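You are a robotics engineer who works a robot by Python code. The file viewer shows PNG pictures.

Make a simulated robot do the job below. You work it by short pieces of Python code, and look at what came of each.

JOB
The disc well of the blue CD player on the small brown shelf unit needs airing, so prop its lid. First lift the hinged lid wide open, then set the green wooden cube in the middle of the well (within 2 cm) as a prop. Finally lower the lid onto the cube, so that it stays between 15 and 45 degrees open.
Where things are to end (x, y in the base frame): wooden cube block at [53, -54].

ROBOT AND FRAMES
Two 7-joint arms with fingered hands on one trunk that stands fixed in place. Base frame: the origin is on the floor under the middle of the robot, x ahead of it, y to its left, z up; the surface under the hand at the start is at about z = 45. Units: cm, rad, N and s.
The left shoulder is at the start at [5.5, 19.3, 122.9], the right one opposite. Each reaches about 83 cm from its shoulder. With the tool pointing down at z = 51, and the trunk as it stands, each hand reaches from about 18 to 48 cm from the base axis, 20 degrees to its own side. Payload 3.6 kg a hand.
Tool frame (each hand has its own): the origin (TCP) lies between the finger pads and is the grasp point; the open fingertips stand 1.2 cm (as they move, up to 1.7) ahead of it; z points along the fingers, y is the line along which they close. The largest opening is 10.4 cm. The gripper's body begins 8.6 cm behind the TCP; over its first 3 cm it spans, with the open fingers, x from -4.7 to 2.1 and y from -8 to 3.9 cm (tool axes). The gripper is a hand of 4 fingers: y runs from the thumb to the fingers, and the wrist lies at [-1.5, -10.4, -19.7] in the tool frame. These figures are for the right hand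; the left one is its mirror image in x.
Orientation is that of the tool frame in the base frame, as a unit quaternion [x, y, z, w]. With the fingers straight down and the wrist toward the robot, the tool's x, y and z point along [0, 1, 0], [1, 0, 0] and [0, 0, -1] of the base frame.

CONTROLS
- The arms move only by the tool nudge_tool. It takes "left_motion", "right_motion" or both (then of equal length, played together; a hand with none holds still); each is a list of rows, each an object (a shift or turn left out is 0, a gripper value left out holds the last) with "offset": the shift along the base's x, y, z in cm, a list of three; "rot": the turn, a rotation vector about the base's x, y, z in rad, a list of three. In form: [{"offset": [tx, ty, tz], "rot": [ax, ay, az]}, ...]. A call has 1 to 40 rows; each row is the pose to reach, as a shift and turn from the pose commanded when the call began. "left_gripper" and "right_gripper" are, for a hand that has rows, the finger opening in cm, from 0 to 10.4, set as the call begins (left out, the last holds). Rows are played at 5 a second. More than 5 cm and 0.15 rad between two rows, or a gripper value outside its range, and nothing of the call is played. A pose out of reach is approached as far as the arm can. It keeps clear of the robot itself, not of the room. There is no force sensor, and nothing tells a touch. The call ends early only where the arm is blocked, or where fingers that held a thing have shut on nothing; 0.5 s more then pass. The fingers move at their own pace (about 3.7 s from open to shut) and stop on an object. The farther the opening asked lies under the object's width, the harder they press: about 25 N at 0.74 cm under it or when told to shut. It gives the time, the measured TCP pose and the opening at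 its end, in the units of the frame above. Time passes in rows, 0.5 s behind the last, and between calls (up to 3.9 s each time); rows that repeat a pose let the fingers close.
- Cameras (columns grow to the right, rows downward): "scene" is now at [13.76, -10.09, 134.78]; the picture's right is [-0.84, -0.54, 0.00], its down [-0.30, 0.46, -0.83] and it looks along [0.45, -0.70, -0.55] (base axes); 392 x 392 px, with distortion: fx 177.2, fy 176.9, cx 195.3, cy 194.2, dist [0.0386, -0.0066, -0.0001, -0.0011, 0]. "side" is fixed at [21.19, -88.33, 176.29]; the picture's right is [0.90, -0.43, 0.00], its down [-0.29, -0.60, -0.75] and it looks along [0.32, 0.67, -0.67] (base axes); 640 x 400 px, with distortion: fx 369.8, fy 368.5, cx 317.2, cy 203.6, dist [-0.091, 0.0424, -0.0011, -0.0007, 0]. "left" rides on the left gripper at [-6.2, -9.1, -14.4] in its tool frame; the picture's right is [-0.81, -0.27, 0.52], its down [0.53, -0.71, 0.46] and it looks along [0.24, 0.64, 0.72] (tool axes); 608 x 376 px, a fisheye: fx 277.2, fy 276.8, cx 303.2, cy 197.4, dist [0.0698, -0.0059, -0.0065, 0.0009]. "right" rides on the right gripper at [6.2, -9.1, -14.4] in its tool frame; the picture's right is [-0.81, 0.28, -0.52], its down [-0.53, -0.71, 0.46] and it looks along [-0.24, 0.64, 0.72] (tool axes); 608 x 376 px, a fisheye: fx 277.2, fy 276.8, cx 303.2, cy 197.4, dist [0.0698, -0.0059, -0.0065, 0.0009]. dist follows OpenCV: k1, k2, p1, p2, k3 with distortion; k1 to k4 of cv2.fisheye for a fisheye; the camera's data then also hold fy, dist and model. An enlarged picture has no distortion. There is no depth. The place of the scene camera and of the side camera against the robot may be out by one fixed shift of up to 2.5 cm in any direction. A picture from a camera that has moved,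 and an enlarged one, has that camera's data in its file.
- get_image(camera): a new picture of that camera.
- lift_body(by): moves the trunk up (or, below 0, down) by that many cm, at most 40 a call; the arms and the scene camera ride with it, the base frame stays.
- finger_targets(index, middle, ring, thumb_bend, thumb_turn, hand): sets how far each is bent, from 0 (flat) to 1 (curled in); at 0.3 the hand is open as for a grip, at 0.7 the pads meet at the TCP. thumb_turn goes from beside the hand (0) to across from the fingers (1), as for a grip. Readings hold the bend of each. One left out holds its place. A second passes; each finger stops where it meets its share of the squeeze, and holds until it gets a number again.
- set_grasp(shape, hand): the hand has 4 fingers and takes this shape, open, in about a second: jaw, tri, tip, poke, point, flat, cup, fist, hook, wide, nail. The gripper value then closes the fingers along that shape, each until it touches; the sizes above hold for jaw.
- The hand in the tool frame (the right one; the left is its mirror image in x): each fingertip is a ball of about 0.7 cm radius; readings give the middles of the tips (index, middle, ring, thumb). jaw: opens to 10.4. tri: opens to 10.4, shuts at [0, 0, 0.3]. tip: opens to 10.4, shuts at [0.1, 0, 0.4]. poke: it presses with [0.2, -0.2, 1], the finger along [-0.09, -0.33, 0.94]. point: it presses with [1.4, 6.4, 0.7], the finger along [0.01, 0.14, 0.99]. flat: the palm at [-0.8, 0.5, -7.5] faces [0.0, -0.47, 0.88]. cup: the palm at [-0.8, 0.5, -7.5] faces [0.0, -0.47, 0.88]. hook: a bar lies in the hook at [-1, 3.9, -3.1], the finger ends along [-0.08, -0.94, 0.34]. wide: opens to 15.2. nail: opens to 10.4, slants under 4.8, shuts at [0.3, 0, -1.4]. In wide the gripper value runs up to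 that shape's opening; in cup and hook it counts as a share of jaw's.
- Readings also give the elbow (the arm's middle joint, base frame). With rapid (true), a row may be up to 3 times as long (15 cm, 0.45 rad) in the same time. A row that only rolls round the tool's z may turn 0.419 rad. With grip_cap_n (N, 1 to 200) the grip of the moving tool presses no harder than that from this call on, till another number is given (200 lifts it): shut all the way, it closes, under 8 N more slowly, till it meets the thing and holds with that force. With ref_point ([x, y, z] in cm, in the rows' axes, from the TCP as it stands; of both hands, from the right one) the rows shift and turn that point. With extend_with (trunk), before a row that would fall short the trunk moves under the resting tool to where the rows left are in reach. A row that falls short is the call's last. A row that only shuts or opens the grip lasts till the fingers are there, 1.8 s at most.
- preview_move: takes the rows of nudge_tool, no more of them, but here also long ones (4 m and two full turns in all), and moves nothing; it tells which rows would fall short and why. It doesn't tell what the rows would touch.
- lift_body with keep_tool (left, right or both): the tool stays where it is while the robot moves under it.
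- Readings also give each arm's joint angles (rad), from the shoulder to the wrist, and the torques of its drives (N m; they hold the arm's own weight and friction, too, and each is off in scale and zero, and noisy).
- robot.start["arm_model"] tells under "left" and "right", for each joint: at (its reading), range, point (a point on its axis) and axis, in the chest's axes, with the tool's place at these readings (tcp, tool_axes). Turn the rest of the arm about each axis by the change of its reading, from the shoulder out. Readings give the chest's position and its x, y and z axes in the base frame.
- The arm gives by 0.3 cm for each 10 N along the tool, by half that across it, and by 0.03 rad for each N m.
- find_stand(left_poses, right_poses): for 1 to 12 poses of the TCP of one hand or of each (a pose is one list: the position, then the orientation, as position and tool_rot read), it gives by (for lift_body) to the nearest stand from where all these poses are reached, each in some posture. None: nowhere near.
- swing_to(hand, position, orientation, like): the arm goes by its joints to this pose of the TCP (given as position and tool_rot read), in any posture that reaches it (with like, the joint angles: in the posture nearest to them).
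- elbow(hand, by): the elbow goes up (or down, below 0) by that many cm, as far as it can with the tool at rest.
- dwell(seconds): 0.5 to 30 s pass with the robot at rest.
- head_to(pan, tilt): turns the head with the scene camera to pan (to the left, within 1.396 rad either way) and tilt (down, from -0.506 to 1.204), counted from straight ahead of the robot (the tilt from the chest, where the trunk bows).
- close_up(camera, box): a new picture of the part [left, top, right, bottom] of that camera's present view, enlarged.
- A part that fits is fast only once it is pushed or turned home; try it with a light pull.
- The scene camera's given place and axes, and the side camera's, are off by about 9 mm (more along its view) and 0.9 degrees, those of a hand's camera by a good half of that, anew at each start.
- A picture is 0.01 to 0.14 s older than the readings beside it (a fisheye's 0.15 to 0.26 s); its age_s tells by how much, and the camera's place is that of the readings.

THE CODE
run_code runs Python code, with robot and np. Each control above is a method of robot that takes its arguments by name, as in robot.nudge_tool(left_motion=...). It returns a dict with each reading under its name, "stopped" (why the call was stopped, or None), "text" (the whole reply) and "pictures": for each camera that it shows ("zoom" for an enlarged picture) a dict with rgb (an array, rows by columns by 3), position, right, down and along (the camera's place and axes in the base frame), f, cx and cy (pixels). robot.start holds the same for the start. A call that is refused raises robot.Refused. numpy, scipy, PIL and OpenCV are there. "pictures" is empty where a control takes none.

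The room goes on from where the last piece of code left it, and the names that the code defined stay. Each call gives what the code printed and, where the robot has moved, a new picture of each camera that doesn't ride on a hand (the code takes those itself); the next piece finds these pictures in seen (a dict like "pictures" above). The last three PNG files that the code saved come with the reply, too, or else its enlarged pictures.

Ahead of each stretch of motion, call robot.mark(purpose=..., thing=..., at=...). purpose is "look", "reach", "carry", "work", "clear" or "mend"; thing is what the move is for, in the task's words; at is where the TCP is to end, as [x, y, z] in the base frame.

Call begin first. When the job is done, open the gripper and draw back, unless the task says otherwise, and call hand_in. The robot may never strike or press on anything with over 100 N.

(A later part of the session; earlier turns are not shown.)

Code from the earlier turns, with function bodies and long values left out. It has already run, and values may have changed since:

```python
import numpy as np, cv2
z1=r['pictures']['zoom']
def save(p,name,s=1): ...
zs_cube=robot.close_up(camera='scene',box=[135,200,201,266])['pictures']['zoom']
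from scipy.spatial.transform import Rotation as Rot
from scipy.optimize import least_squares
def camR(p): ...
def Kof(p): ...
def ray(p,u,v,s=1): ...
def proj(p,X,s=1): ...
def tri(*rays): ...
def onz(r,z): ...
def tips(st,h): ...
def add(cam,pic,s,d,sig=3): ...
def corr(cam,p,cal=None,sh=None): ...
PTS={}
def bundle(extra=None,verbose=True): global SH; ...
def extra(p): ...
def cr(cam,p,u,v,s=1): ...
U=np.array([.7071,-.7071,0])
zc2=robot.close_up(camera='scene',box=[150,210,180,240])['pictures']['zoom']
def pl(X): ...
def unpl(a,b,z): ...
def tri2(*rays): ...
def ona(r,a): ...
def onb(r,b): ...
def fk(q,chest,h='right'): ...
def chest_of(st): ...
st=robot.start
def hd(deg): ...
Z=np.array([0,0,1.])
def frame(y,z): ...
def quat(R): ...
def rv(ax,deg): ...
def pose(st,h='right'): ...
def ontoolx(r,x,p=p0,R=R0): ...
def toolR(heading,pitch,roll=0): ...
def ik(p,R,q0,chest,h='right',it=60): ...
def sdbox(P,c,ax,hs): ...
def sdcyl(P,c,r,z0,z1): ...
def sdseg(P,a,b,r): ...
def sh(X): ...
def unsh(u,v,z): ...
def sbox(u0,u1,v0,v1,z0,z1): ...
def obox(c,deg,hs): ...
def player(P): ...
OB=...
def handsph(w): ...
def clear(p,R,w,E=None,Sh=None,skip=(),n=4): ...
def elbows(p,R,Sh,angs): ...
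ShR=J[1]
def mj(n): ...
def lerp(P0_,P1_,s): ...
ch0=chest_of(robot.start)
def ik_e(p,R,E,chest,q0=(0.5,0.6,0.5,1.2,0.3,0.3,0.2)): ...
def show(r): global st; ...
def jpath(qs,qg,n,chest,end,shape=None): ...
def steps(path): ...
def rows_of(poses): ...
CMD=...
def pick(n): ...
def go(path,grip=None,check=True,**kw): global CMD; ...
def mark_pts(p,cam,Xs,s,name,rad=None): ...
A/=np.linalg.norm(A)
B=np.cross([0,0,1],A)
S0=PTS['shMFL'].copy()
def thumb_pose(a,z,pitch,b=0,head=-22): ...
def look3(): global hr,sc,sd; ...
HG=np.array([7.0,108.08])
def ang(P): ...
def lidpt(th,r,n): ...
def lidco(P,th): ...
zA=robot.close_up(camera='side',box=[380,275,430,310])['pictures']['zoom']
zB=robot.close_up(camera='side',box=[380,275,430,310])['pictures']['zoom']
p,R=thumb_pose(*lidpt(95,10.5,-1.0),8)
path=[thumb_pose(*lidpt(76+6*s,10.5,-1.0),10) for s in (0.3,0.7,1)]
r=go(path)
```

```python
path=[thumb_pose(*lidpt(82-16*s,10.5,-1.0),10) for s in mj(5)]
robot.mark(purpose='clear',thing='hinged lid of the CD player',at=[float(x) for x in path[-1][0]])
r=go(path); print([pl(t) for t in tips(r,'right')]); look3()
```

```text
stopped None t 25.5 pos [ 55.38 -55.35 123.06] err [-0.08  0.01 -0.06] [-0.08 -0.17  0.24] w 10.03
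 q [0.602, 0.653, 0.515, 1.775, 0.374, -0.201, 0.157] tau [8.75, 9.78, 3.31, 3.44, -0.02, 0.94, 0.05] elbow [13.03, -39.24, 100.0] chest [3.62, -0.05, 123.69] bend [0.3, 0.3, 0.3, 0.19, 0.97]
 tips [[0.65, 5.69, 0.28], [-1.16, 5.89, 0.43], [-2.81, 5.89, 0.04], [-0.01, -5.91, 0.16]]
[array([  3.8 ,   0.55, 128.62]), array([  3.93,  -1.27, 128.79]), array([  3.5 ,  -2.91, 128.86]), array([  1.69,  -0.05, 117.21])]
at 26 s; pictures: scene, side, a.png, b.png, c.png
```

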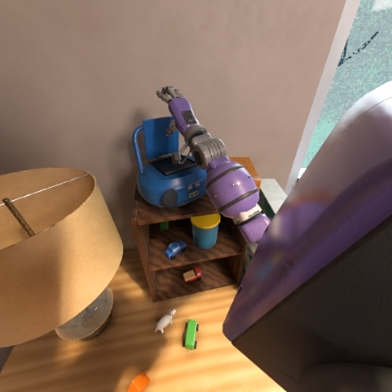

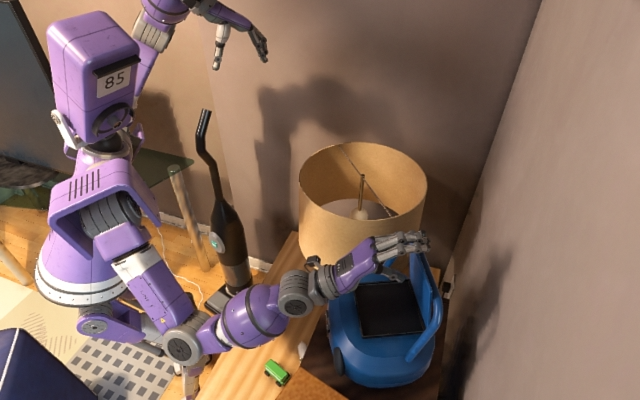

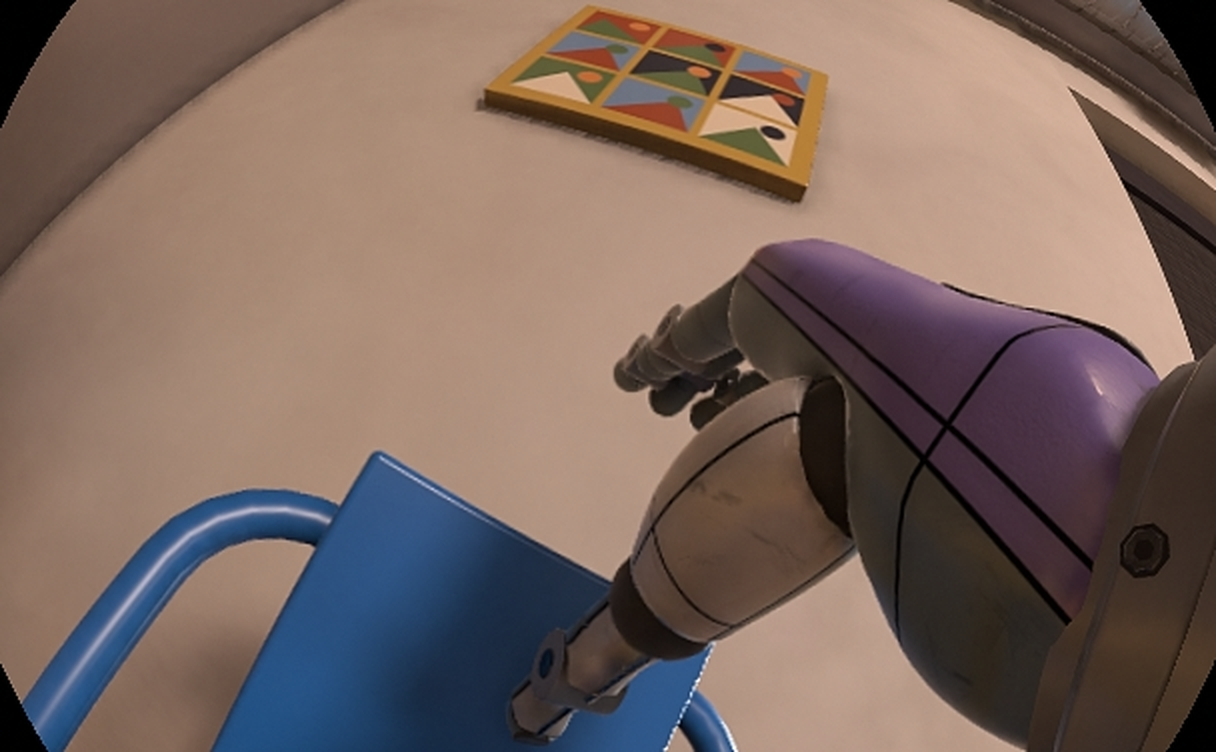

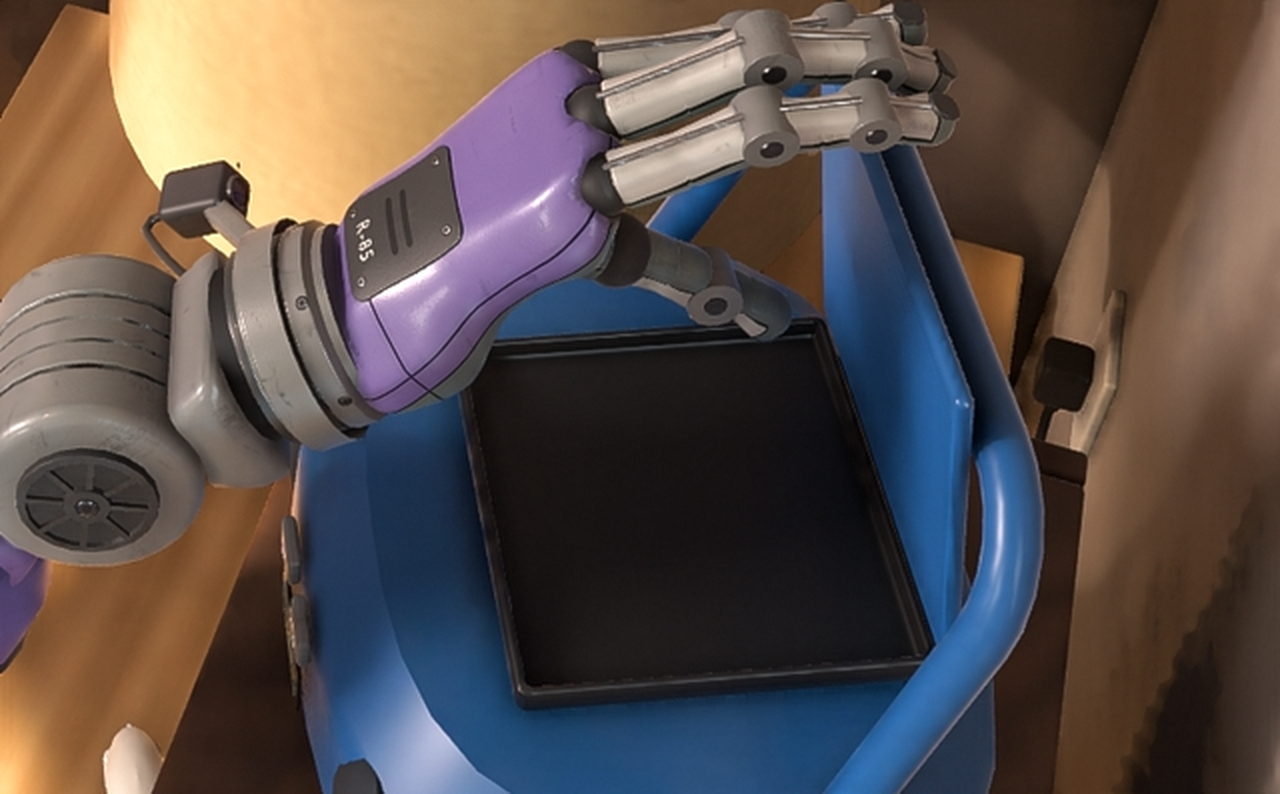

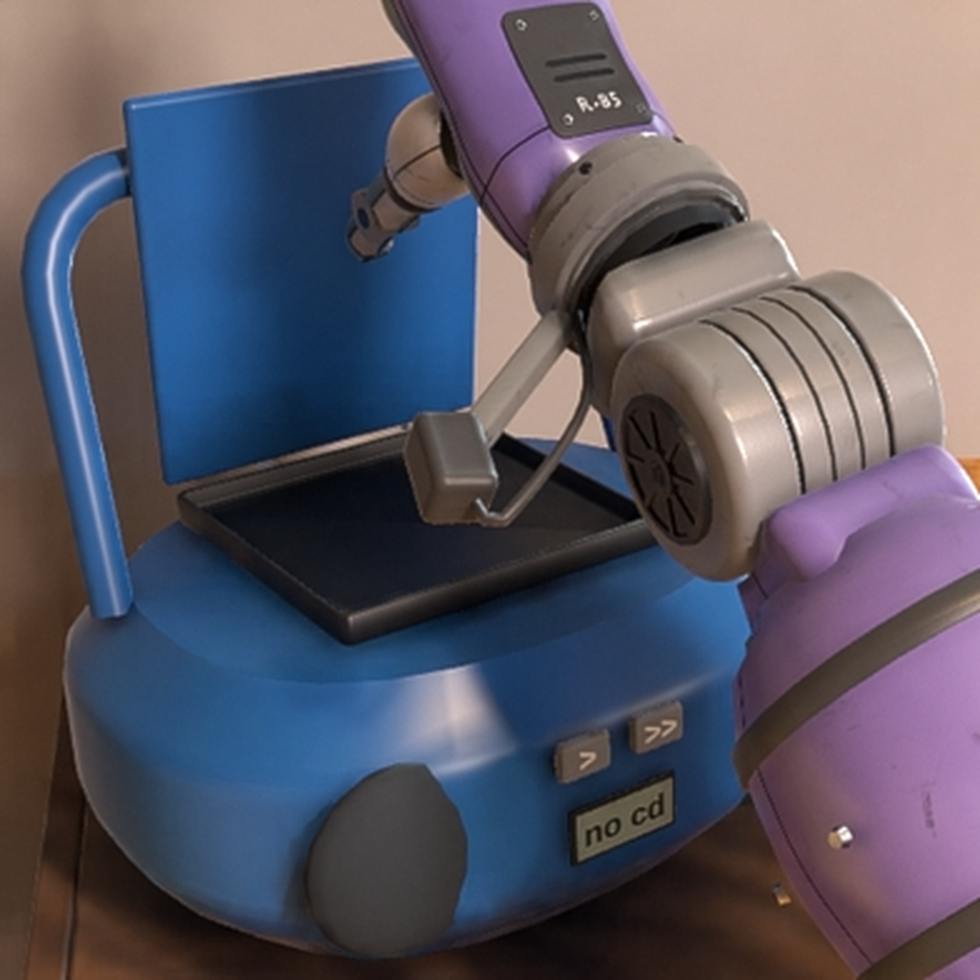

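```python
sd_open,sc_open,hr_open=sd,sc,hr
zb=PTS['shMFL'][2]
print('S0',S0,[sh(PTS[n]) for n in ['shMFR','shTFL','shTBL','shBFL','carW1','carW2']])
cb=[onz(cr('scene',zc2,u,v,2),zb) for u,v in [(262,514),(470,511)]]; ct=[onz(cr('scene',zc2,u,v,2),zb+4) for u,v in [(240,360),(443,360)]]
print([sh(c) for c in cb+ct])
print('tub base',[sh(onz(cr('scene',z1,u,v),zb)) for u,v in [(180,340),(208,361),(238,340)]])
for h in (11,12,13,14): print('tub top',h,[sh(onz(cr('scene',z1,u,v),zb+h)) for u,v in [(171,283),(210,306),(249,283)]])
def onu(r,u): o,d=r; return sh(o+d*(u-sh(o)[0])/(d@U))
print('top board edge',onu(cr('scene',zs_cube,500,262,2.5),0),onu(cr('scene',zs_cube,500,309,2.5),0))
OB.update({'top':sbox(0,30,-1.5,41,93.2,94.9),'mid':sbox(0,30,0,40,67,zb),'wl':sbox(-.5,30,-1.5,0,45,95),'wr':sbox(-.5,30,39.6,41,45,95),'back':sbox(28.6,40,-50,90,45,200),
 'tub':lambda P: sdcyl(P,unsh(10.8,25.8,0),6.5,68,81.8),'car':obox(unsh(5.6,11.4,70.5),-45-58,[4.6,2.4,2.1])})
CUBE=unsh(23.3,7.8,zb+2)
f=hd(-57); l=np.cross(Z,f)
def gR(yaw,t,roll): return rv(Z,yaw)@rv(l,-t)@rv(f,roll)@frame(f,-Z)
for dz in (12,16,20,25):
    ShL=ShR-[0,0,dz]
    for prm in ((0,17,22),(6,17,18)):
        R=gR(*prm)
        for a,E in zip((10,35,60),elbows(CUBE,R,ShL,(10,35,60))): print(dz,prm,a,clear(CUBE,R,5.6,E,ShL,skip=('mid','back'),n=4))
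Rg=gR(5,17,19)
pe=unsh(-10,9,97)
P0_=tuple(CMD); print(sh(P0_[0]))
def bez(pts,s):
    pts=[np.array(p,float) for p in pts]
    while len(pts)>1: pts=[a*(1-s)+b*s for a,b in zip(pts[:-1],pts[1:])]
    return pts[0]
path=[(bez([P0_[0],unsh(-4,12,121),unsh(-10,9,116),pe],s),lerp(P0_,(pe,Rg),s**1.4)[1]) for s in mj(20)]
print(steps(path).max(0))
q=np.array(st['right_joint angles'])
for p,R in path[1::2]:
    q,e=ik(p,R,q,chest_of(st)); JJ=fk(q,chest_of(st))[2]; print(sh(p),q,round(e,3),JJ[3],clear(p,R,10.4,JJ[3],JJ[1],n=2,skip=('handle',)),min(clear(p,R,10.4,E,ShR,n=1,skip=('handle',))[0] for E in elbows(p,R,ShR,(0,20,40,60,80))))
print(robot.preview_move(right_motion=rows_of(path))['text'])
```

```text
S0 [ 53.08 -34.03  68.52] [array([-0.01, 39.64, 68.51]), array([-0.45, -1.39, 94.83]), array([29.31, -1.48, 94.81]), array([-0.49, -1.45, 44.58]), array([ 2.52, 10.09, 69.9 ]), array([ 5.49, 15.03, 69.83])]
[array([21.52,  5.2 , 68.52]), array([20.71,  9.17, 68.52]), array([21.58,  5.3 , 72.52]), array([20.73,  9.07, 72.52])]
tub base [array([11.04, 20.66, 68.52]), array([ 5.41, 24.45, 68.52]), array([ 8.76, 30.87, 68.52])]
tub top 11 [array([14.31, 19.97, 79.52]), array([ 7.42, 25.16, 79.52]), array([11.32, 33.09, 79.52])]
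tub top 12 [array([13.2 , 19.79, 80.52]), array([ 6.45, 24.89, 80.52]), array([10.27, 32.68, 80.52])]
tub top 13 [array([12.1 , 19.62, 81.52]), array([ 5.47, 24.62, 81.52]), array([ 9.22, 32.26, 81.52])]
tub top 14 [array([10.99, 19.45, 82.52]), array([ 4.49, 24.36, 82.52]), array([ 8.17, 31.85, 82.52])]
top board edge [ 0.   10.43 94.3 ] [ 0.   10.29 92.91]
12 (0, 17, 22) 10 [(0.5, 'top', 'fore'), (2.4, 'tub', 'wrist'), (2.6, 'wl', 'cam'), (3.7, 'player', 'fore')]
12 (0, 17, 22) 35 [(0.0, 'top', 'fore'), (2.4, 'tub', 'wrist'), (2.6, 'wl', 'cam'), (3.4, 'player', 'fore')]
12 (0, 17, 22) 60 [(-0.8, 'top', 'fore'), (2.4, 'tub', 'wrist'), (2.6, 'player', 'fore'), (2.6, 'wl', 'cam')]
12 (6, 17, 18) 10 [(-0.2, 'top', 'fore'), (2.1, 'tub', 'wrist'), (2.9, 'wl', 'cam'), (3.0, 'player', 'fore')]
12 (6, 17, 18) 35 [(-0.7, 'top', 'fore'), (2.1, 'tub', 'wrist'), (2.7, 'player', 'fore'), (2.9, 'wl', 'cam')]
12 (6, 17, 18) 60 [(-1.5, 'top', 'fore'), (2.0, 'player', 'fore'), (2.1, 'tub', 'wrist'), (2.9, 'wl', 'cam')]
16 (0, 17, 22) 10 [(2.0, 'top', 'fore'), (2.4, 'tub', 'wrist'), (2.6, 'wl', 'cam'), (4.6, 'car', 'flange')]
16 (0, 17, 22) 35 [(1.3, 'top', 'fore'), (2.4, 'tub', 'wrist'), (2.6, 'wl', 'cam'), (4.6, 'car', 'flange')]
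16 (0, 17, 22) 60 [(0.2, 'top', 'fore'), (2.4, 'tub', 'wrist'), (2.6, 'wl', 'cam'), (3.7, 'player', 'fore')]
16 (6, 17, 18) 10 [(1.3, 'top', 'fore'), (2.1, 'tub', 'wrist'), (2.9, 'wl', 'cam'), (4.4, 'player', 'fore')]
16 (6, 17, 18) 35 [(0.7, 'top', 'fore'), (2.1, 'tub', 'wrist'), (2.9, 'wl', 'cam'), (4.0, 'player', 'fore')]
16 (6, 17, 18) 60 [(-0.4, 'top', 'fore'), (2.1, 'tub', 'wrist'), (2.9, 'wl', 'cam'), (3.1, 'player', 'fore')]
20 (0, 17, 22) 10 [(2.4, 'tub', 'wrist'), (2.6, 'wl', 'cam'), (3.2, 'top', 'fore'), (4.6, 'car', 'flange')]
20 (0, 17, 22) 35 [(2.3, 'tub', 'fore'), (2.4, 'top', 'fore'), (2.6, 'wl', 'cam'), (4.6, 'car', 'flange')]
20 (0, 17, 22) 60 [(1.1, 'top', 'fore'), (1.6, 'tub', 'fore'), (2.6, 'wl', 'cam'), (4.6, 'car', 'flange')]
20 (6, 17, 18) 10 [(2.1, 'tub', 'wrist'), (2.5, 'top', 'fore'), (2.9, 'wl', 'cam'), (5.1, 'car', 'flange')]
20 (6, 17, 18) 35 [(1.8, 'top', 'fore'), (1.9, 'tub', 'fore'), (2.9, 'wl', 'cam'), (5.1, 'car', 'flange')]
20 (6, 17, 18) 60 [(0.5, 'top', 'fore'), (1.4, 'tub', 'fore'), (2.9, 'wl', 'cam'), (4.0, 'player', 'fore')]
25 (0, 17, 22) 10 [(2.4, 'tub', 'wrist'), (2.6, 'wl', 'cam'), (4.0, 'top', 'wrist'), (4.6, 'car', 'flange')]
25 (0, 17, 22) 35 [(1.7, 'tub', 'fore'), (2.6, 'wl', 'cam'), (3.6, 'top', 'fore'), (4.6, 'car', 'flange')]
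25 (0, 17, 22) 60 [(0.9, 'tub', 'fore'), (2.1, 'top', 'fore'), (2.6, 'wl', 'cam'), (4.6, 'car', 'flange')]
25 (6, 17, 18) 10 [(2.1, 'tub', 'wrist'), (2.9, 'wl', 'cam'), (3.4, 'top', 'wrist'), (5.1, 'car', 'fore')]
25 (6, 17, 18) 35 [(1.2, 'tub', 'fore'), (2.9, 'wl', 'cam'), (3.0, 'top', 'fore'), (5.1, 'car', 'flange')]
25 (6, 17, 18) 60 [(0.5, 'tub', 'fore'), (1.6, 'top', 'fore'), (2.9, 'wl', 'cam'), (4.8, 'diaper', 'elbow')]
[ 16.76  13.4  123.12]
[2.9 0.1]
[ 15.05  13.28 122.93] [ 0.58  0.61  0.55  1.86  0.35 -0.26  0.15] 0.0 [ 12.57 -38.35  99.08] [(7.8, 'box', 'fore'), (7.9, 'diaper', 'elbow')] (6.4, 'diaper', 'elbow')
[ 10.75  12.92 122.35] [ 0.52  0.5   0.6   2.05  0.31 -0.41  0.15] 0.0 [ 11.38 -35.64  96.85] [(8.8, 'player', 'thumb'), (9.7, 'diaper', 'elbow')] (6.9, 'diaper', 'elbow')
[  5.29  12.32 121.23] [ 0.48  0.36  0.63  2.29  0.24 -0.62  0.17] 0.0 [ 10.33 -31.83  94.62] [(7.8, 'player', 'thumb'), (13.2, 'diaper', 'elbow')] (7.8, 'player', 'thumb')
[ -0.06  11.53 119.32] [ 0.45  0.22  0.6   2.51  0.14 -0.87  0.2 ] 0.0 [  9.8  -27.71  93.06] [(7.2, 'player', 'thumb'), (17.3, 'diaper', 'elbow')] (7.2, 'player', 'thumb')
[ -4.4   10.67 116.39] [ 0.42  0.08  0.53  2.51  0.02 -1.09  0.22] 0.392 [  9.04 -23.32  92.06] [(8.0, 'player', 'thumb'), (16.3, 'lamp', 'thumb')] (8.0, 'player', 'thumb')
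[ -7.39   9.91 112.34] [ 0.38 -0.05  0.44  2.51 -0.11 -1.26  0.24] 0.58 [  7.78 -19.11  91.68] [(9.4, 'player', 'middle'), (16.0, 'lamp', 'thumb')] (9.2, 'diaper', 'elbow')
[ -9.07   9.37 107.46] [ 0.35 -0.14  0.39  2.51 -0.2  -1.35  0.27] 0.532 [  7.   -16.14  91.8 ] [(4.8, 'player', 'middle'), (14.2, 'lamp', 'index')] (4.8, 'player', 'middle')
[ -9.8    9.09 102.49] [ 0.34 -0.19  0.4   2.51 -0.23 -1.39  0.3 ] 0.356 [  6.62 -14.52  91.99] [(1.8, 'player', 'index'), (9.5, 'top', 'ring')] (1.8, 'player', 'index')
[-9.99  9.01 98.56] [ 0.33 -0.22  0.42  2.51 -0.22 -1.4   0.33] 0.179 [  6.38 -13.81  92.1 ] [(1.5, 'player', 'index'), (5.7, 'top', 'ring')] (1.5, 'player', 'index')
[-10.   9.  97.] [ 0.33 -0.22  0.43  2.51 -0.21 -1.4   0.34] 0.103 [  6.28 -13.63  92.13] [(1.4, 'player', 'index'), (4.5, 'top', 'middle')] (1.4, 'player', 'index')
right hand would fall short: row 9, 10, 11, 12, 13, 14, 15, 16, 17, 18, 19, 20 (row 9: joint 4 at its end (1 is at the shoulder); short by 2.6 cm and 0.07 rad; the last pose is in reach with the trunk moved by 5.0 cm; with extend_with the robot looks for a place from which the rows are in reach)
right fingertips at the last pose, as now bent (base frame): [[43.6, -37.3, 98.5], [42.5, -38.5, 97.9], [41.2, -39.6, 97.7], [36.3, -28.9, 95.0]]
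at 26 s; pictures: scene, side
```

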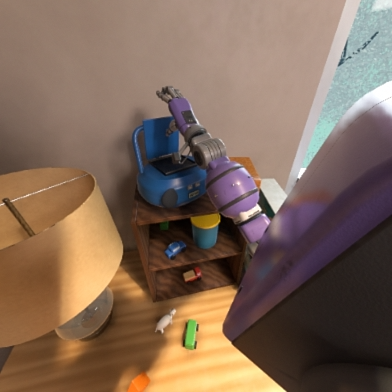

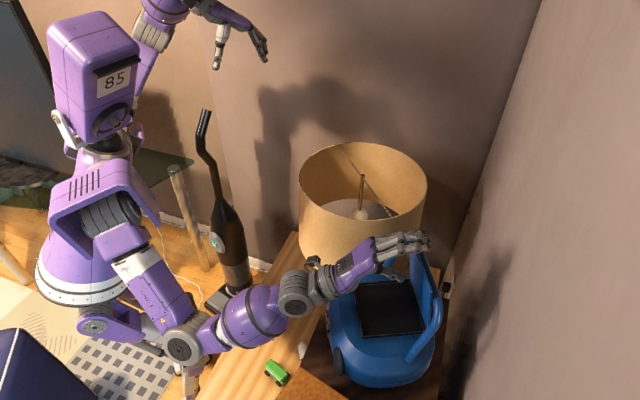

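```python
def armsph(q,chest,h='right'):
    p,R,JJ,AX=fk(q,chest,h); W=JJ[5]; d=-AX[4]
    S=[('fore',W+d*s,rr) for s,rr in ((5.5,4.6),(9.8,6.6),(12.5,6.8),(19,5.2),(23,5.4))]
    S+=[('elbow',JJ[3]+AX[3]*s,5.0) for s in (-3,0,3)]+[('upper',JJ[1]+AX[2]*s,6.2) for s in (8,16,24)]
    return S,JJ
def clearq(p,R,w,q,chest,skip=(),n=4,extra=()):
    N,C,r=handsph(w); C=p+C@R.T; N=list(N); ex,JJ=armsph(q,chest); ex=ex+[(e[0],p+R@e[1],e[2]) for e in extra]
    N+=[e[0] for e in ex]; C=np.vstack([C,[e[1] for e in ex]]); r=np.r_[r,[e[2] for e in ex]]
    out=[]
    for k,fn in OB.items():
        if k in skip: continue
        d=fn(C)-r; i=d.argmin(); out.append((round(float(d[i]),1),k,N[i]))
    return sorted(out)[:n]
def eang(JJ):
    n=JJ[5]-JJ[1]; n/=np.linalg.norm(n); dn=-Z+n*n[2]; dn/=np.linalg.norm(dn); rt=np.cross(dn,n); e=JJ[3]-JJ[1]; return round(float(np.degrees(np.arctan2(e@rt,e@dn))))
def sim(path,w,every=2,skip=(),chest=None,q=None,n=3,extra=()):
    chest=chest or chest_of(st); q=np.array(st['right_joint angles']) if q is None else q
    for i,(p,R) in enumerate(path):
        q,e=ik(p,R,q,chest)
        if i%every==every-1 or i==len(path)-1: print(i,sh(p),q,round(e,2),eang(fk(q,chest)[2]),clearq(p,R,w,q,chest,skip,n,extra))
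    return q
OB['handle']=lambda P: np.minimum.reduce([sdseg(P,unpl(6.3,-9,119.4),unpl(6.3,9,119.4),.85),sdseg(P,unpl(2.1,-11.1,106),unpl(6,-10,118.5),.85),sdseg(P,unpl(2.1,11.1,106),unpl(6,10,118.5),.85)])
def lidbox(th):
    t=np.radians(th); e=-A*np.cos(t)+Z*np.sin(t); n=A*np.sin(t)+Z*np.cos(t); c=unpl(HG[0],0,HG[1])+7*e; ax=np.array([e,B,n]).T
    return lambda P: sdbox(P,c,ax,np.array([7.1,6.75,.27]))
OB['lid']=lidbox(80); OB['top']=sbox(-.2,30,-1.5,41,92.9,94.9)
Rg=gR(2,17,21)
pe=unsh(-2,9,79)
def sstep(x,a,b): x=np.clip((x-a)/(b-a),0,1); return x*x*(3-2*x)
path=[(bez([P0_[0],unsh(-8,8,121),unsh(-10,4,108),unsh(-14,6,84),pe],s),lerp(P0_,(pe,Rg),sstep(s,.25,1.1)/sstep(1,.25,1.1))[1]) for s in mj(26)]
print(steps(path).max(0)); sim(path,10.4)
print(robot.preview_move(right_motion=rows_of(path))['text'])
```

```text
[3.54 0.12]
1 [ 15.13  13.04 122.95] [ 0.58  0.61  0.54  1.85  0.35 -0.25  0.15] 0.0 23 [(3.7, 'lid', 'thumb'), (4.5, 'handle', 'thumb'), (7.1, 'box', 'fore')]
3 [ 10.98  12.06 122.31] [ 0.52  0.49  0.57  2.02  0.3  -0.32  0.14] 0.0 19 [(7.0, 'lid', 'index'), (7.9, 'handle', 'thumb'), (8.7, 'player', 'thumb')]
5 [  5.64  10.68 120.79] [ 0.44  0.34  0.58  2.21  0.23 -0.37  0.12] 0.0 15 [(7.2, 'player', 'thumb'), (9.5, 'lid', 'index'), (10.3, 'handle', 'thumb')]
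7 [  0.33   9.14 117.95] [ 0.33  0.17  0.53  2.36  0.15 -0.33  0.08] 0.0 11 [(4.7, 'player', 'thumb'), (12.9, 'handle', 'thumb'), (13.0, 'lid', 'middle')]
9 [ -4.1    7.73 113.55] [ 0.19 -0.02  0.46  2.42  0.08 -0.22  0.03] 0.0 5 [(3.6, 'player', 'thumb'), (12.8, 'top', 'thumb'), (13.2, 'lamp', 'thumb')]
11 [ -7.27   6.71 107.7 ] [ 0.07 -0.2   0.38  2.42  0.03 -0.15 -0.01] 0.0 -5 [(6.1, 'player', 'thumb'), (10.4, 'top', 'thumb'), (11.8, 'lamp', 'index')]
13 [ -9.04   6.23 100.92] [ 0.01 -0.37  0.36  2.38 -0.   -0.15 -0.02] 0.0 -18 [(3.0, 'player', 'ring'), (10.7, 'top', 'thumb'), (10.8, 'lamp', 'index')]
15 [-9.47  6.3  94.06] [ 0.01 -0.4   0.36  2.3  -0.25 -0.26  0.27] 0.01 -22 [(2.2, 'player', 'ring'), (4.8, 'top', 'ring'), (7.5, 'wl', 'index')]
17 [-8.66  6.8  88.02] [ 0.07 -0.39  0.41  2.2  -0.28 -0.41  0.38] 0.0 -21 [(3.0, 'top', 'index'), (4.5, 'player', 'index'), (6.6, 'wl', 'index')]
19 [-6.9   7.53 83.5 ] [ 0.16 -0.33  0.48  2.09 -0.23 -0.55  0.41] 0.0 -17 [(4.3, 'top', 'index'), (6.4, 'player', 'index'), (6.8, 'wl', 'index')]
21 [-4.69  8.26 80.71] [ 0.24 -0.26  0.53  1.98 -0.18 -0.65  0.43] 0.0 -13 [(5.0, 'top', 'index'), (7.3, 'player', 'palm'), (7.6, 'wl', 'index')]
23 [-2.78  8.8  79.37] [ 0.29 -0.2   0.56  1.9  -0.14 -0.7   0.44] 0.0 -10 [(4.5, 'top', 'palm'), (6.8, 'car', 'ring'), (7.1, 'player', 'palm')]
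25 [-2.  9. 79.] [ 0.31 -0.18  0.56  1.87 -0.13 -0.71  0.45] 0.0 -9 [(4.3, 'top', 'palm'), (6.4, 'car', 'ring'), (7.0, 'player', 'palm')]
every row is in reach
right fingertips at the last pose, as now bent (base frame): [[49.0, -43.1, 80.5], [47.9, -44.3, 79.9], [46.6, -45.3, 79.7], [42.2, -34.3, 77.0]]
at 26 s; pictures: scene, side
```

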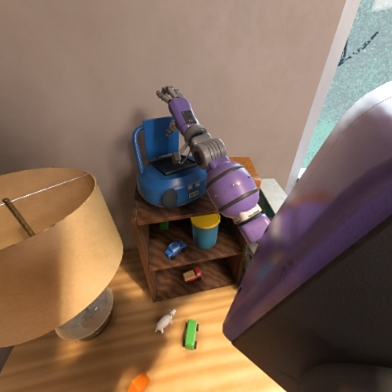

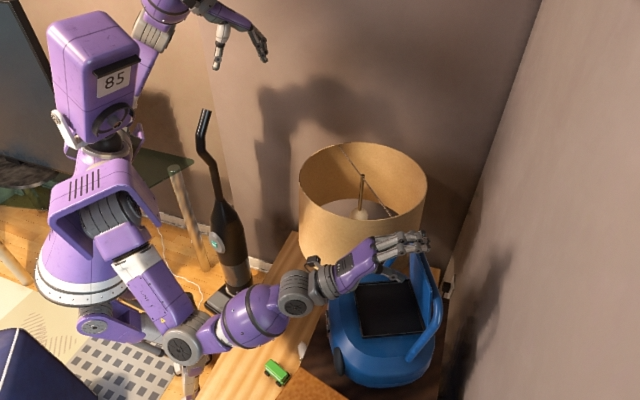

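```python
def sim_e(path,w,ang,every=2,skip=(),chest=None,q=None,n=3,extra=()):
    chest=chest or chest_of(st); q=np.array(st['right_joint angles']) if q is None else q; Sh=fk(q,chest)[2][1]
    for i,(p,R) in enumerate(path):
        q=ik_e(p,R,elbows(p,R,Sh,(ang,))[0],chest,q)
        if i%every==every-1 or i==len(path)-1: print(i,sh(p),q,clearq(p,R,w,q,chest,skip,n,extra))
    return q
Rmid=toolR(-30,32,5)
def rpath(Rs,s):
    Rs=list(Rs)
    while len(Rs)>1: Rs=[lerp((Z,a),(Z,b),s)[1] for a,b in zip(Rs[:-1],Rs[1:])]
    return Rs[0]
path=[(bez([P0_[0],unsh(-7,6,121),unsh(-11,-1,108),unsh(-15,3,84),pe],s),rpath([P0_[1],toolR(-22,20),toolR(-26,30,5),toolR(-40,58,15),Rg],s)) for s in mj(26)]
print(steps(path).max(0)); sim_e(path,10.4,25);print(); sim_e(path,10.4,50,every=3)
print(robot.preview_move(right_motion=rows_of(path))['text'])
```

```text
[3.56 0.08]
1 [ 15.2   12.9  122.95] [ 0.57  0.64  0.52  1.85  0.25 -0.26  0.28] [(3.7, 'lid', 'thumb'), (4.5, 'handle', 'thumb'), (7.1, 'box', 'fore')]
3 [ 11.17  11.53 122.31] [ 0.5   0.58  0.52  2.03  0.11 -0.38  0.4 ] [(6.6, 'lid', 'index'), (7.8, 'handle', 'thumb'), (8.7, 'player', 'thumb')]
5 [  5.9    9.54 120.79] [ 0.41  0.5   0.49  2.24 -0.04 -0.54  0.49] [(7.3, 'player', 'thumb'), (8.3, 'lid', 'middle'), (9.9, 'handle', 'thumb')]
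7 [  0.53   7.28 117.95] [ 0.33  0.42  0.38  2.42 -0.23 -0.69  0.6 ] [(5.1, 'player', 'thumb'), (11.5, 'lid', 'ring'), (12.5, 'handle', 'middle')]
9 [ -4.1    5.18 113.55] [ 0.23  0.37  0.2   2.52 -0.48 -0.82  0.75] [(5.4, 'player', 'thumb'), (11.0, 'lamp', 'thumb'), (13.7, 'top', 'thumb')]
11 [ -7.52   3.69 107.7 ] [ 0.14  0.36  0.    2.52 -0.73 -0.94  0.95] [(6.5, 'player', 'ring'), (8.5, 'lamp', 'index'), (11.9, 'top', 'thumb')]
13 [ -9.52   3.1  100.92] [ 0.07  0.38 -0.14  2.45 -0.87 -1.04  1.16] [(3.1, 'player', 'ring'), (7.5, 'lamp', 'index'), (10.3, 'top', 'ring')]
15 [-10.06   3.45  94.06] [ 0.04  0.37 -0.17  2.34 -0.86 -1.07  1.31] [(2.9, 'player', 'ring'), (4.7, 'top', 'ring'), (5.6, 'wl', 'index')]
17 [-9.23  4.56 88.02] [ 0.02  0.33 -0.12  2.21 -0.77 -1.02  1.38] [(3.5, 'top', 'index'), (4.8, 'wl', 'index'), (5.2, 'player', 'ring')]
19 [-7.32  6.06 83.5 ] [ 0.04  0.29 -0.01  2.09 -0.62 -0.93  1.34] [(4.6, 'top', 'index'), (5.3, 'wl', 'index'), (6.7, 'player', 'index')]
21 [-4.92  7.53 80.71] [ 0.08  0.26  0.09  1.98 -0.47 -0.87  1.26] [(5.1, 'top', 'index'), (6.8, 'wl', 'index'), (7.3, 'player', 'palm')]
23 [-2.85  8.6  79.37] [ 0.12  0.25  0.17  1.9  -0.35 -0.83  1.18] [(4.6, 'top', 'palm'), (6.9, 'car', 'ring'), (7.1, 'player', 'palm')]
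25 [-2.  9. 79.] [ 0.14  0.25  0.19  1.87 -0.31 -0.82  1.15] [(4.3, 'top', 'palm'), (6.4, 'car', 'ring'), (7.0, 'player', 'palm')]

2 [ 13.42  12.31 122.72] [ 0.32  0.92  0.41  1.93 -0.61 -0.4   1.42] [(5.1, 'lid', 'thumb'), (5.9, 'handle', 'thumb'), (8.0, 'box', 'fore')]
5 [  5.9    9.54 120.79] [ 0.21  0.84  0.4   2.24 -0.47 -0.65  1.2 ] [(7.3, 'player', 'thumb'), (8.3, 'lid', 'middle'), (8.8, 'diaper', 'fore')]
8 [ -1.91   6.18 115.95] [ 0.17  0.78  0.18  2.48 -0.58 -0.96  1.17] [(4.8, 'player', 'thumb'), (9.8, 'diaper', 'fore'), (11.9, 'lamp', 'thumb')]
11 [ -7.52   3.69 107.7 ] [ 0.18  0.76 -0.2   2.52 -0.8  -1.24  1.3 ] [(6.5, 'player', 'ring'), (8.5, 'lamp', 'index'), (9.8, 'diaper', 'elbow')]
14 [-9.97  3.16 97.44] [ 0.19  0.75 -0.44  2.4  -0.85 -1.39  1.53] [(2.9, 'player', 'ring'), (7.2, 'top', 'ring'), (7.7, 'lamp', 'index')]
17 [-9.23  4.56 88.02] [ 0.13  0.7  -0.39  2.21 -0.73 -1.29  1.7 ] [(3.5, 'top', 'index'), (4.8, 'wl', 'index'), (5.2, 'player', 'ring')]
20 [-6.13  6.82 81.9 ] [ 0.09  0.62 -0.22  2.03 -0.55 -1.1   1.69] [(4.9, 'top', 'index'), (6.0, 'wl', 'index'), (7.2, 'player', 'index')]
23 [-2.85  8.6  79.37] [ 0.11  0.59 -0.1   1.9  -0.39 -0.97  1.62] [(4.6, 'top', 'palm'), (6.9, 'car', 'ring'), (7.1, 'player', 'palm')]
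25 [-2.  9. 79.] [ 0.12  0.59 -0.08  1.87 -0.35 -0.94  1.59] [(4.3, 'top', 'palm'), (6.4, 'car', 'ring'), (7.0, 'player', 'palm')]
right hand would fall short: row 11, 12 (row 11: joint 4 at its end (1 is at the shoulder); short by 3.5 cm and 0.07 rad; another posture of the arm reaches the last pose; with extend_with the robot looks for a place from which the rows are in reach)
right fingertips at the last pose, as now bent (base frame): [[49.0, -43.1, 80.5], [47.9, -44.3, 79.9], [46.6, -45.3, 79.7], [42.2, -34.3, 77.0]]
at 26 s; pictures: scene, side
```

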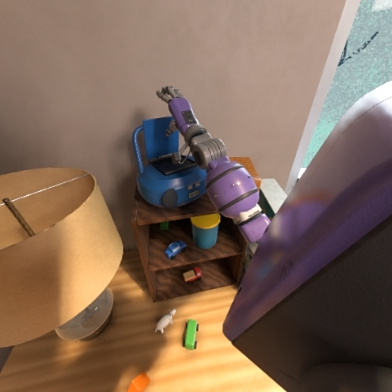

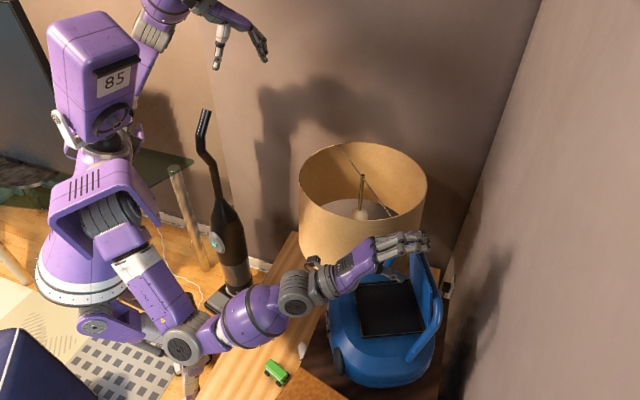

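```python
for q4 in (2.3,2.4,2.45,2.51):
    JJ=fk([0,.5,0,q4,0,0,0],ch0)[2]; print(q4,np.linalg.norm(JJ[5]-JJ[1]))
WT=np.array([-1.5,-10.4,-19.7])
def handclear(p,R,HS,skip=()):
    N,C,r=HS; C=p+C@R.T; return np.array([(fn(C)-r).min() for k,fn in OB.items() if k not in skip])
def mkpath(P0_,P1_,x,ss):
    c=x[:9].reshape(3,3); Rs=[P0_[1]]+[Rot.from_rotvec(x[9+3*i:12+3*i]).as_matrix()@lerp(P0_,P1_,(i+1)/4)[1] for i in range(3)]+[P1_[1]]
    return [(bez([P0_[0],*c,P1_[0]],s),rpath(Rs,s)) for s in ss]
def optpath(P0_,P1_,c0,HS,Sh,Dmin,cl=3.5,skip=()):
    ss=np.linspace(0,1,18)
    def F(x):
        P=mkpath(P0_,P1_,x,ss); res=[]
        for (p,R),(p2,R2) in zip(P[:-1],P[1:]):
            res+=list((p2-p)*.25)+list(Rot.from_matrix(R2@R.T).as_rotvec()*5)
            res+=list(np.maximum(cl-handclear(p2,R2,HS,skip),0)*2)+[max(Dmin-np.linalg.norm(p2+R2@WT-Sh),0)*3]
        return np.array(res)
    return least_squares(F,np.r_[np.ravel(c0),np.zeros(9)],x_scale=np.r_[np.ones(9)*10,np.ones(9)*.3],max_nfev=25).x
JJ=fk([0,.5,0,2.4,0,0,0],ch0)[2]; Dm=np.linalg.norm(JJ[5]-JJ[1])
x=optpath(P0_,(pe,Rg),[unsh(-7,6,121),unsh(-11,-1,108),unsh(-15,3,84)],handsph(10.4),ShR,Dm)
print([sh(c) for c in x[:9].reshape(3,3)],x[9:])
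path=mkpath(P0_,(pe,Rg),x,mj(26)); print(steps(path).max(0),steps(path).sum(0)); sim_e(path,10.4,25)
print(robot.preview_move(right_motion=rows_of(path))['text'])
```

```text
2.3 29.918152554660324
2.4 27.274715671810743
2.45 25.927934299570207
2.51 24.29148111782144
[array([  1.14,   5.77, 118.22]), array([-13.37,  -6.65, 105.06]), array([-15.63,   4.32,  89.67])] [ 0.13  0.08 -0.36 -0.25 -0.26  0.16 -0.05  0.1  -0.16]
[3.62 0.07] [63.57  1.19]
1 [ 15.71  12.88 122.77] [ 0.59  0.64  0.5   1.84  0.11 -0.28  0.41] [(3.3, 'lid', 'thumb'), (4.2, 'handle', 'thumb'), (7.1, 'box', 'fore')]
3 [ 12.82  11.37 121.67] [ 0.55  0.58  0.45  2.   -0.17 -0.47  0.65] [(5.1, 'lid', 'index'), (6.7, 'handle', 'thumb'), (8.2, 'player', 'thumb')]
5 [  8.54   9.01 119.62] [ 0.51  0.51  0.35  2.17 -0.38 -0.7   0.77] [(5.2, 'lid', 'index'), (6.2, 'player', 'thumb'), (7.3, 'handle', 'thumb')]
7 [  3.49   6.19 116.45] [ 0.46  0.44  0.19  2.31 -0.57 -0.89  0.87] [(3.7, 'player', 'thumb'), (8.2, 'lid', 'middle'), (8.8, 'handle', 'index')]
9 [ -1.62   3.56 112.13] [ 0.38  0.39 -0.    2.38 -0.78 -1.03  0.99] [(4.2, 'player', 'thumb'), (8.3, 'lamp', 'thumb'), (11.3, 'handle', 'middle')]
11 [ -6.01   1.82 106.87] [ 0.29  0.39 -0.18  2.4  -0.95 -1.15  1.14] [(5.4, 'player', 'ring'), (7.1, 'lamp', 'index'), (10.1, 'wl', 'thumb')]
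13 [ -9.01   1.39 101.05] [ 0.22  0.4  -0.3   2.36 -1.02 -1.24  1.28] [(3.5, 'player', 'ring'), (6.4, 'lamp', 'index'), (10.3, 'top', 'ring')]
15 [-10.22   2.29  95.18] [ 0.15  0.41 -0.32  2.31 -0.98 -1.27  1.4 ] [(3.4, 'player', 'ring'), (5.7, 'top', 'middle'), (6.2, 'wl', 'index')]
17 [-9.64  4.07 89.76] [ 0.09  0.37 -0.22  2.23 -0.85 -1.2   1.44] [(3.6, 'top', 'middle'), (4.6, 'player', 'ring'), (5.0, 'wl', 'index')]
19 [-7.67  6.05 85.22] [ 0.06  0.31 -0.07  2.14 -0.68 -1.07  1.39] [(3.7, 'top', 'index'), (5.7, 'player', 'index'), (5.7, 'wl', 'index')]
21 [-5.09  7.68 81.83] [ 0.08  0.27  0.07  2.02 -0.5  -0.94  1.29] [(4.3, 'top', 'index'), (6.6, 'player', 'index'), (7.2, 'wl', 'index')]
23 [-2.89  8.67 79.73] [ 0.12  0.25  0.16  1.92 -0.36 -0.86  1.19] [(4.3, 'top', 'palm'), (6.8, 'player', 'palm'), (7.2, 'car', 'ring')]
25 [-2.  9. 79.] [ 0.14  0.25  0.19  1.87 -0.31 -0.82  1.15] [(4.3, 'top', 'palm'), (6.4, 'car', 'ring'), (7.0, 'player', 'palm')]
every row is in reach
right fingertips at the last pose, as now bent (base frame): [[49.0, -43.1, 80.5], [47.9, -44.3, 79.9], [46.6, -45.3, 79.7], [42.2, -34.3, 77.0]]
at 26 s; pictures: scene, side
```

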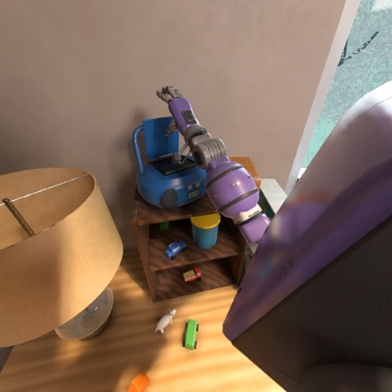

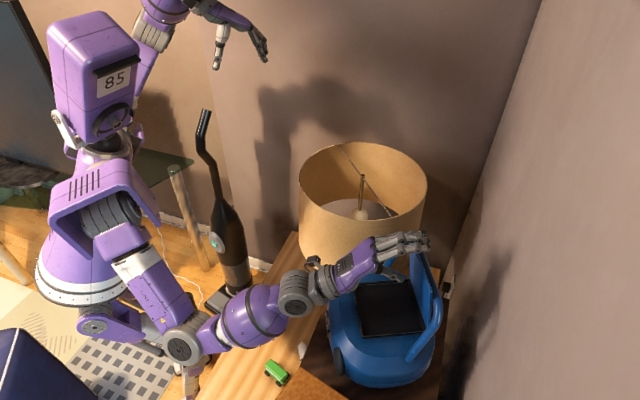

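```python
robot.mark(purpose='reach',thing='green wooden cube',at=[float(x) for x in pe])
path_down=path
r=go(path)
hr3=robot.get_image(camera='right')['pictures']['right']; save(hr3,'a.png',2)
sc3=robot.close_up(camera='scene',box=[115,170,255,310])['pictures']['zoom']; mark_pts(sc3,'scene',tips(r,'right'),2.5,'b.png',.7)
st3=r; print(eang(fk(r['right_joint angles'],chest_of(r))[2]))
```

```text
stopped None t 31.0 pos [ 45.32 -39.    78.88] err [ 0.02 -0.02 -0.12] [ 0.08  0.07 -0.24] w 10.03
 q [0.124, 0.407, 0.07, 1.868, -0.342, -0.876, 1.361] tau [4.69, 4.65, 3.34, 4.38, -0.75, 0.69, 0.02] elbow [0.77, -31.7, 94.81] chest [3.62, -0.06, 123.71] bend [0.3, 0.3, 0.3, 0.19, 0.97]
 tips [[0.65, 5.69, 0.28], [-1.16, 5.89, 0.43], [-2.81, 5.89, 0.04], [-0.01, -5.91, 0.16]]
37
at 31 s; pictures: scene, side, a.png, b.png
```

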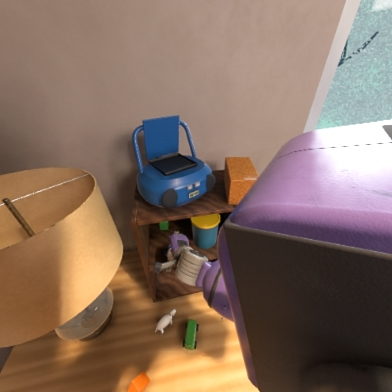

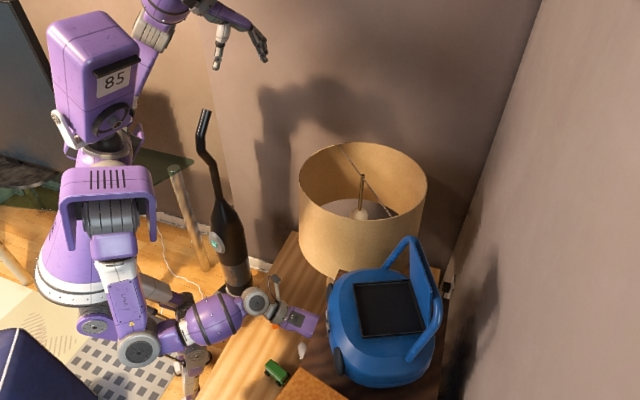

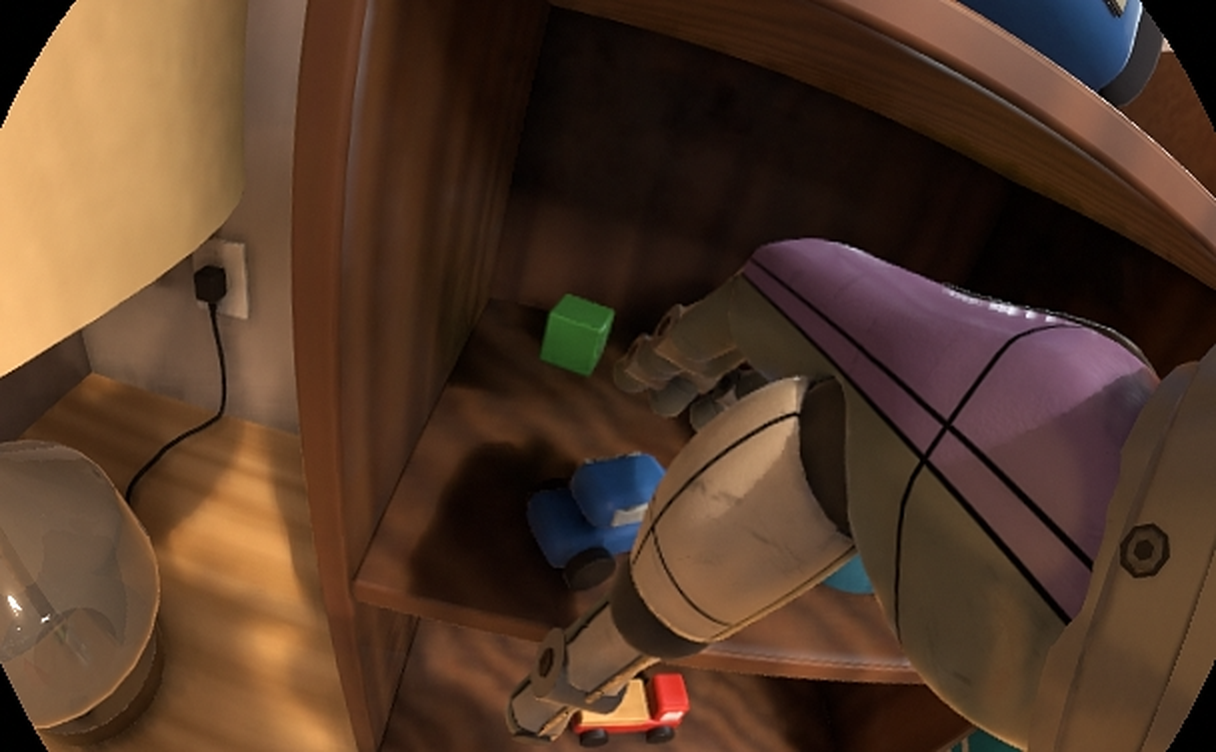

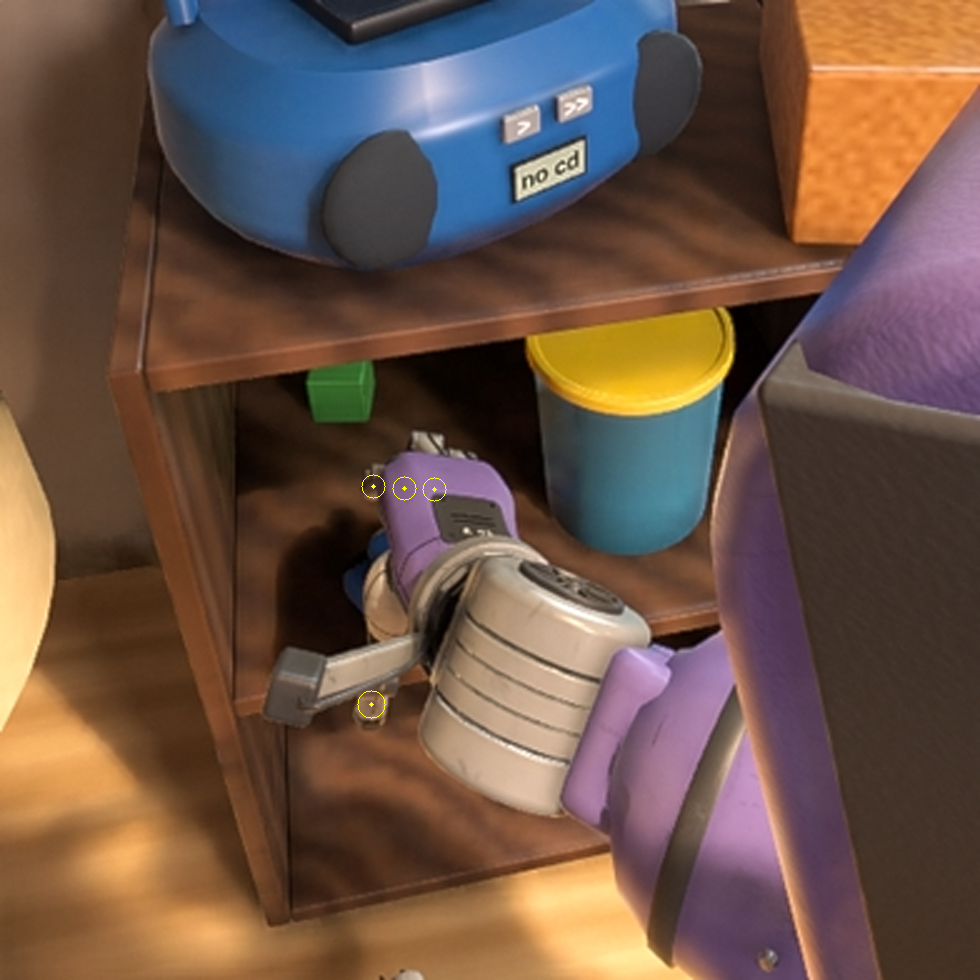

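```python
sd_well=robot.close_up(camera='side',box=[340,265,440,345])['pictures']['zoom']
sc_well=robot.close_up(camera='scene',box=[130,110,205,185])['pictures']['zoom']
hr3b=robot.close_up(camera='right',box=[225,120,345,220])['pictures']['zoom']
save((np.clip((hr3b['rgb']/255.)**0.6,0,1)*255).astype(np.uint8),'a.png',1.6)
print('vac top',[onz(cr('side',seen['side'],207,110),z) for z in (108,112,116)])
robot.mark(purpose='reach',thing='green wooden cube',at=[float(x) for x in pe])
r=robot.lift_body(by=-15,keep_tool='right'); show(r); print(r['text'])
print(fk(r['right_joint angles'],chest_of(r))[2],eang(fk(r['right_joint angles'],chest_of(r))[2]))
```

```text
vac top [array([ 38.01,  49.24, 108.  ]), array([ 37.03,  41.13, 112.  ]), array([ 36.04,  33.02, 116.  ])]
stopped None t 33.9 pos [ 45.34 -38.85  78.87] err [ 0.04  0.13 -0.13] [ 0.08  0.07 -0.24] w 10.03
 q [0.274, 0.597, 0.23, 2.356, -0.045, -1.332, 1.246] tau [3.95, 6.1, 3.92, 3.36, -0.79, 0.77, 0.03] elbow [3.35, -37.23, 82.65] chest [6.95, -0.03, 108.94] bend [0.3, 0.3, 0.3, 0.19, 0.97]
 tips [[0.65, 5.69, 0.28], [-1.16, 5.89, 0.43], [-2.81, 5.89, 0.04], [-0.01, -5.91, 0.16]]
t: 33.9
left_position: [42.07, -0.49, 128.01]
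left_tool_rot: [0.707, 0.707, -0.003, -0.002]
left_width: 10.36
left_shape: jaw
left_bend: [0.3, 0.3, 0.3, 0.3, 0.97]
left_fingertips: [[-0.61, 5.78, 0.3], [1.15, 5.92, 0.41], [2.72, 5.99, -0.06], [-0.02, -5.92, 0.26]]
left_joint angles: [2.958, 0.244, -1.185, 1.396, -1.484, 2.011, -1.939]
left_joint torques: [6.34, 2.34, 5.88, -2.54, -0.39, -0.32, 0.14]
left_elbow: [29.17, 24.15, 130.59]
right_position: [45.34, -38.85, 78.87]
right_tool_rot: [0.92, 0.316, 0.215, 0.084]
right_width: 10.03
right_shape: jaw
right_bend: [0.3, 0.3, 0.3, 0.19, 0.97]
right_fingertips: [[0.65, 5.69, 0.28], [-1.16, 5.89, 0.43], [-2.81, 5.89, 0.04], [-0.01, -5.91, 0.16]]
right_joint angles: [0.274, 0.597, 0.23, 2.356, -0.045, -1.332, 1.246]
right_joint torques: [3.95, 6.1, 3.92, 3.36, -0.79, 0.77, 0.03]
right_elbow: [3.35, -37.23, 82.65]
trunk travel left (down, up): [-30.7, 22.9]
chest position: [6.95, -0.03, 108.94]
chest axes: [[0.83, 0.0, -0.5577], [0.0, 1.0, 0.0], [0.5577, 0.0, 0.83]]
head pan, tilt: [-0.995, 0.586]
[[  8.61 -12.49 107.82]
 [  8.61 -19.29 107.82]
 [  6.19 -24.55 100.47]
 [  3.37 -37.38  82.78]
 [ 12.79 -36.49  84.71]
 [ 29.74 -31.32  93.06]
 [ 33.52 -34.01  90.1 ]] 44
at 34 s; pictures: scene, side, a.png
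```

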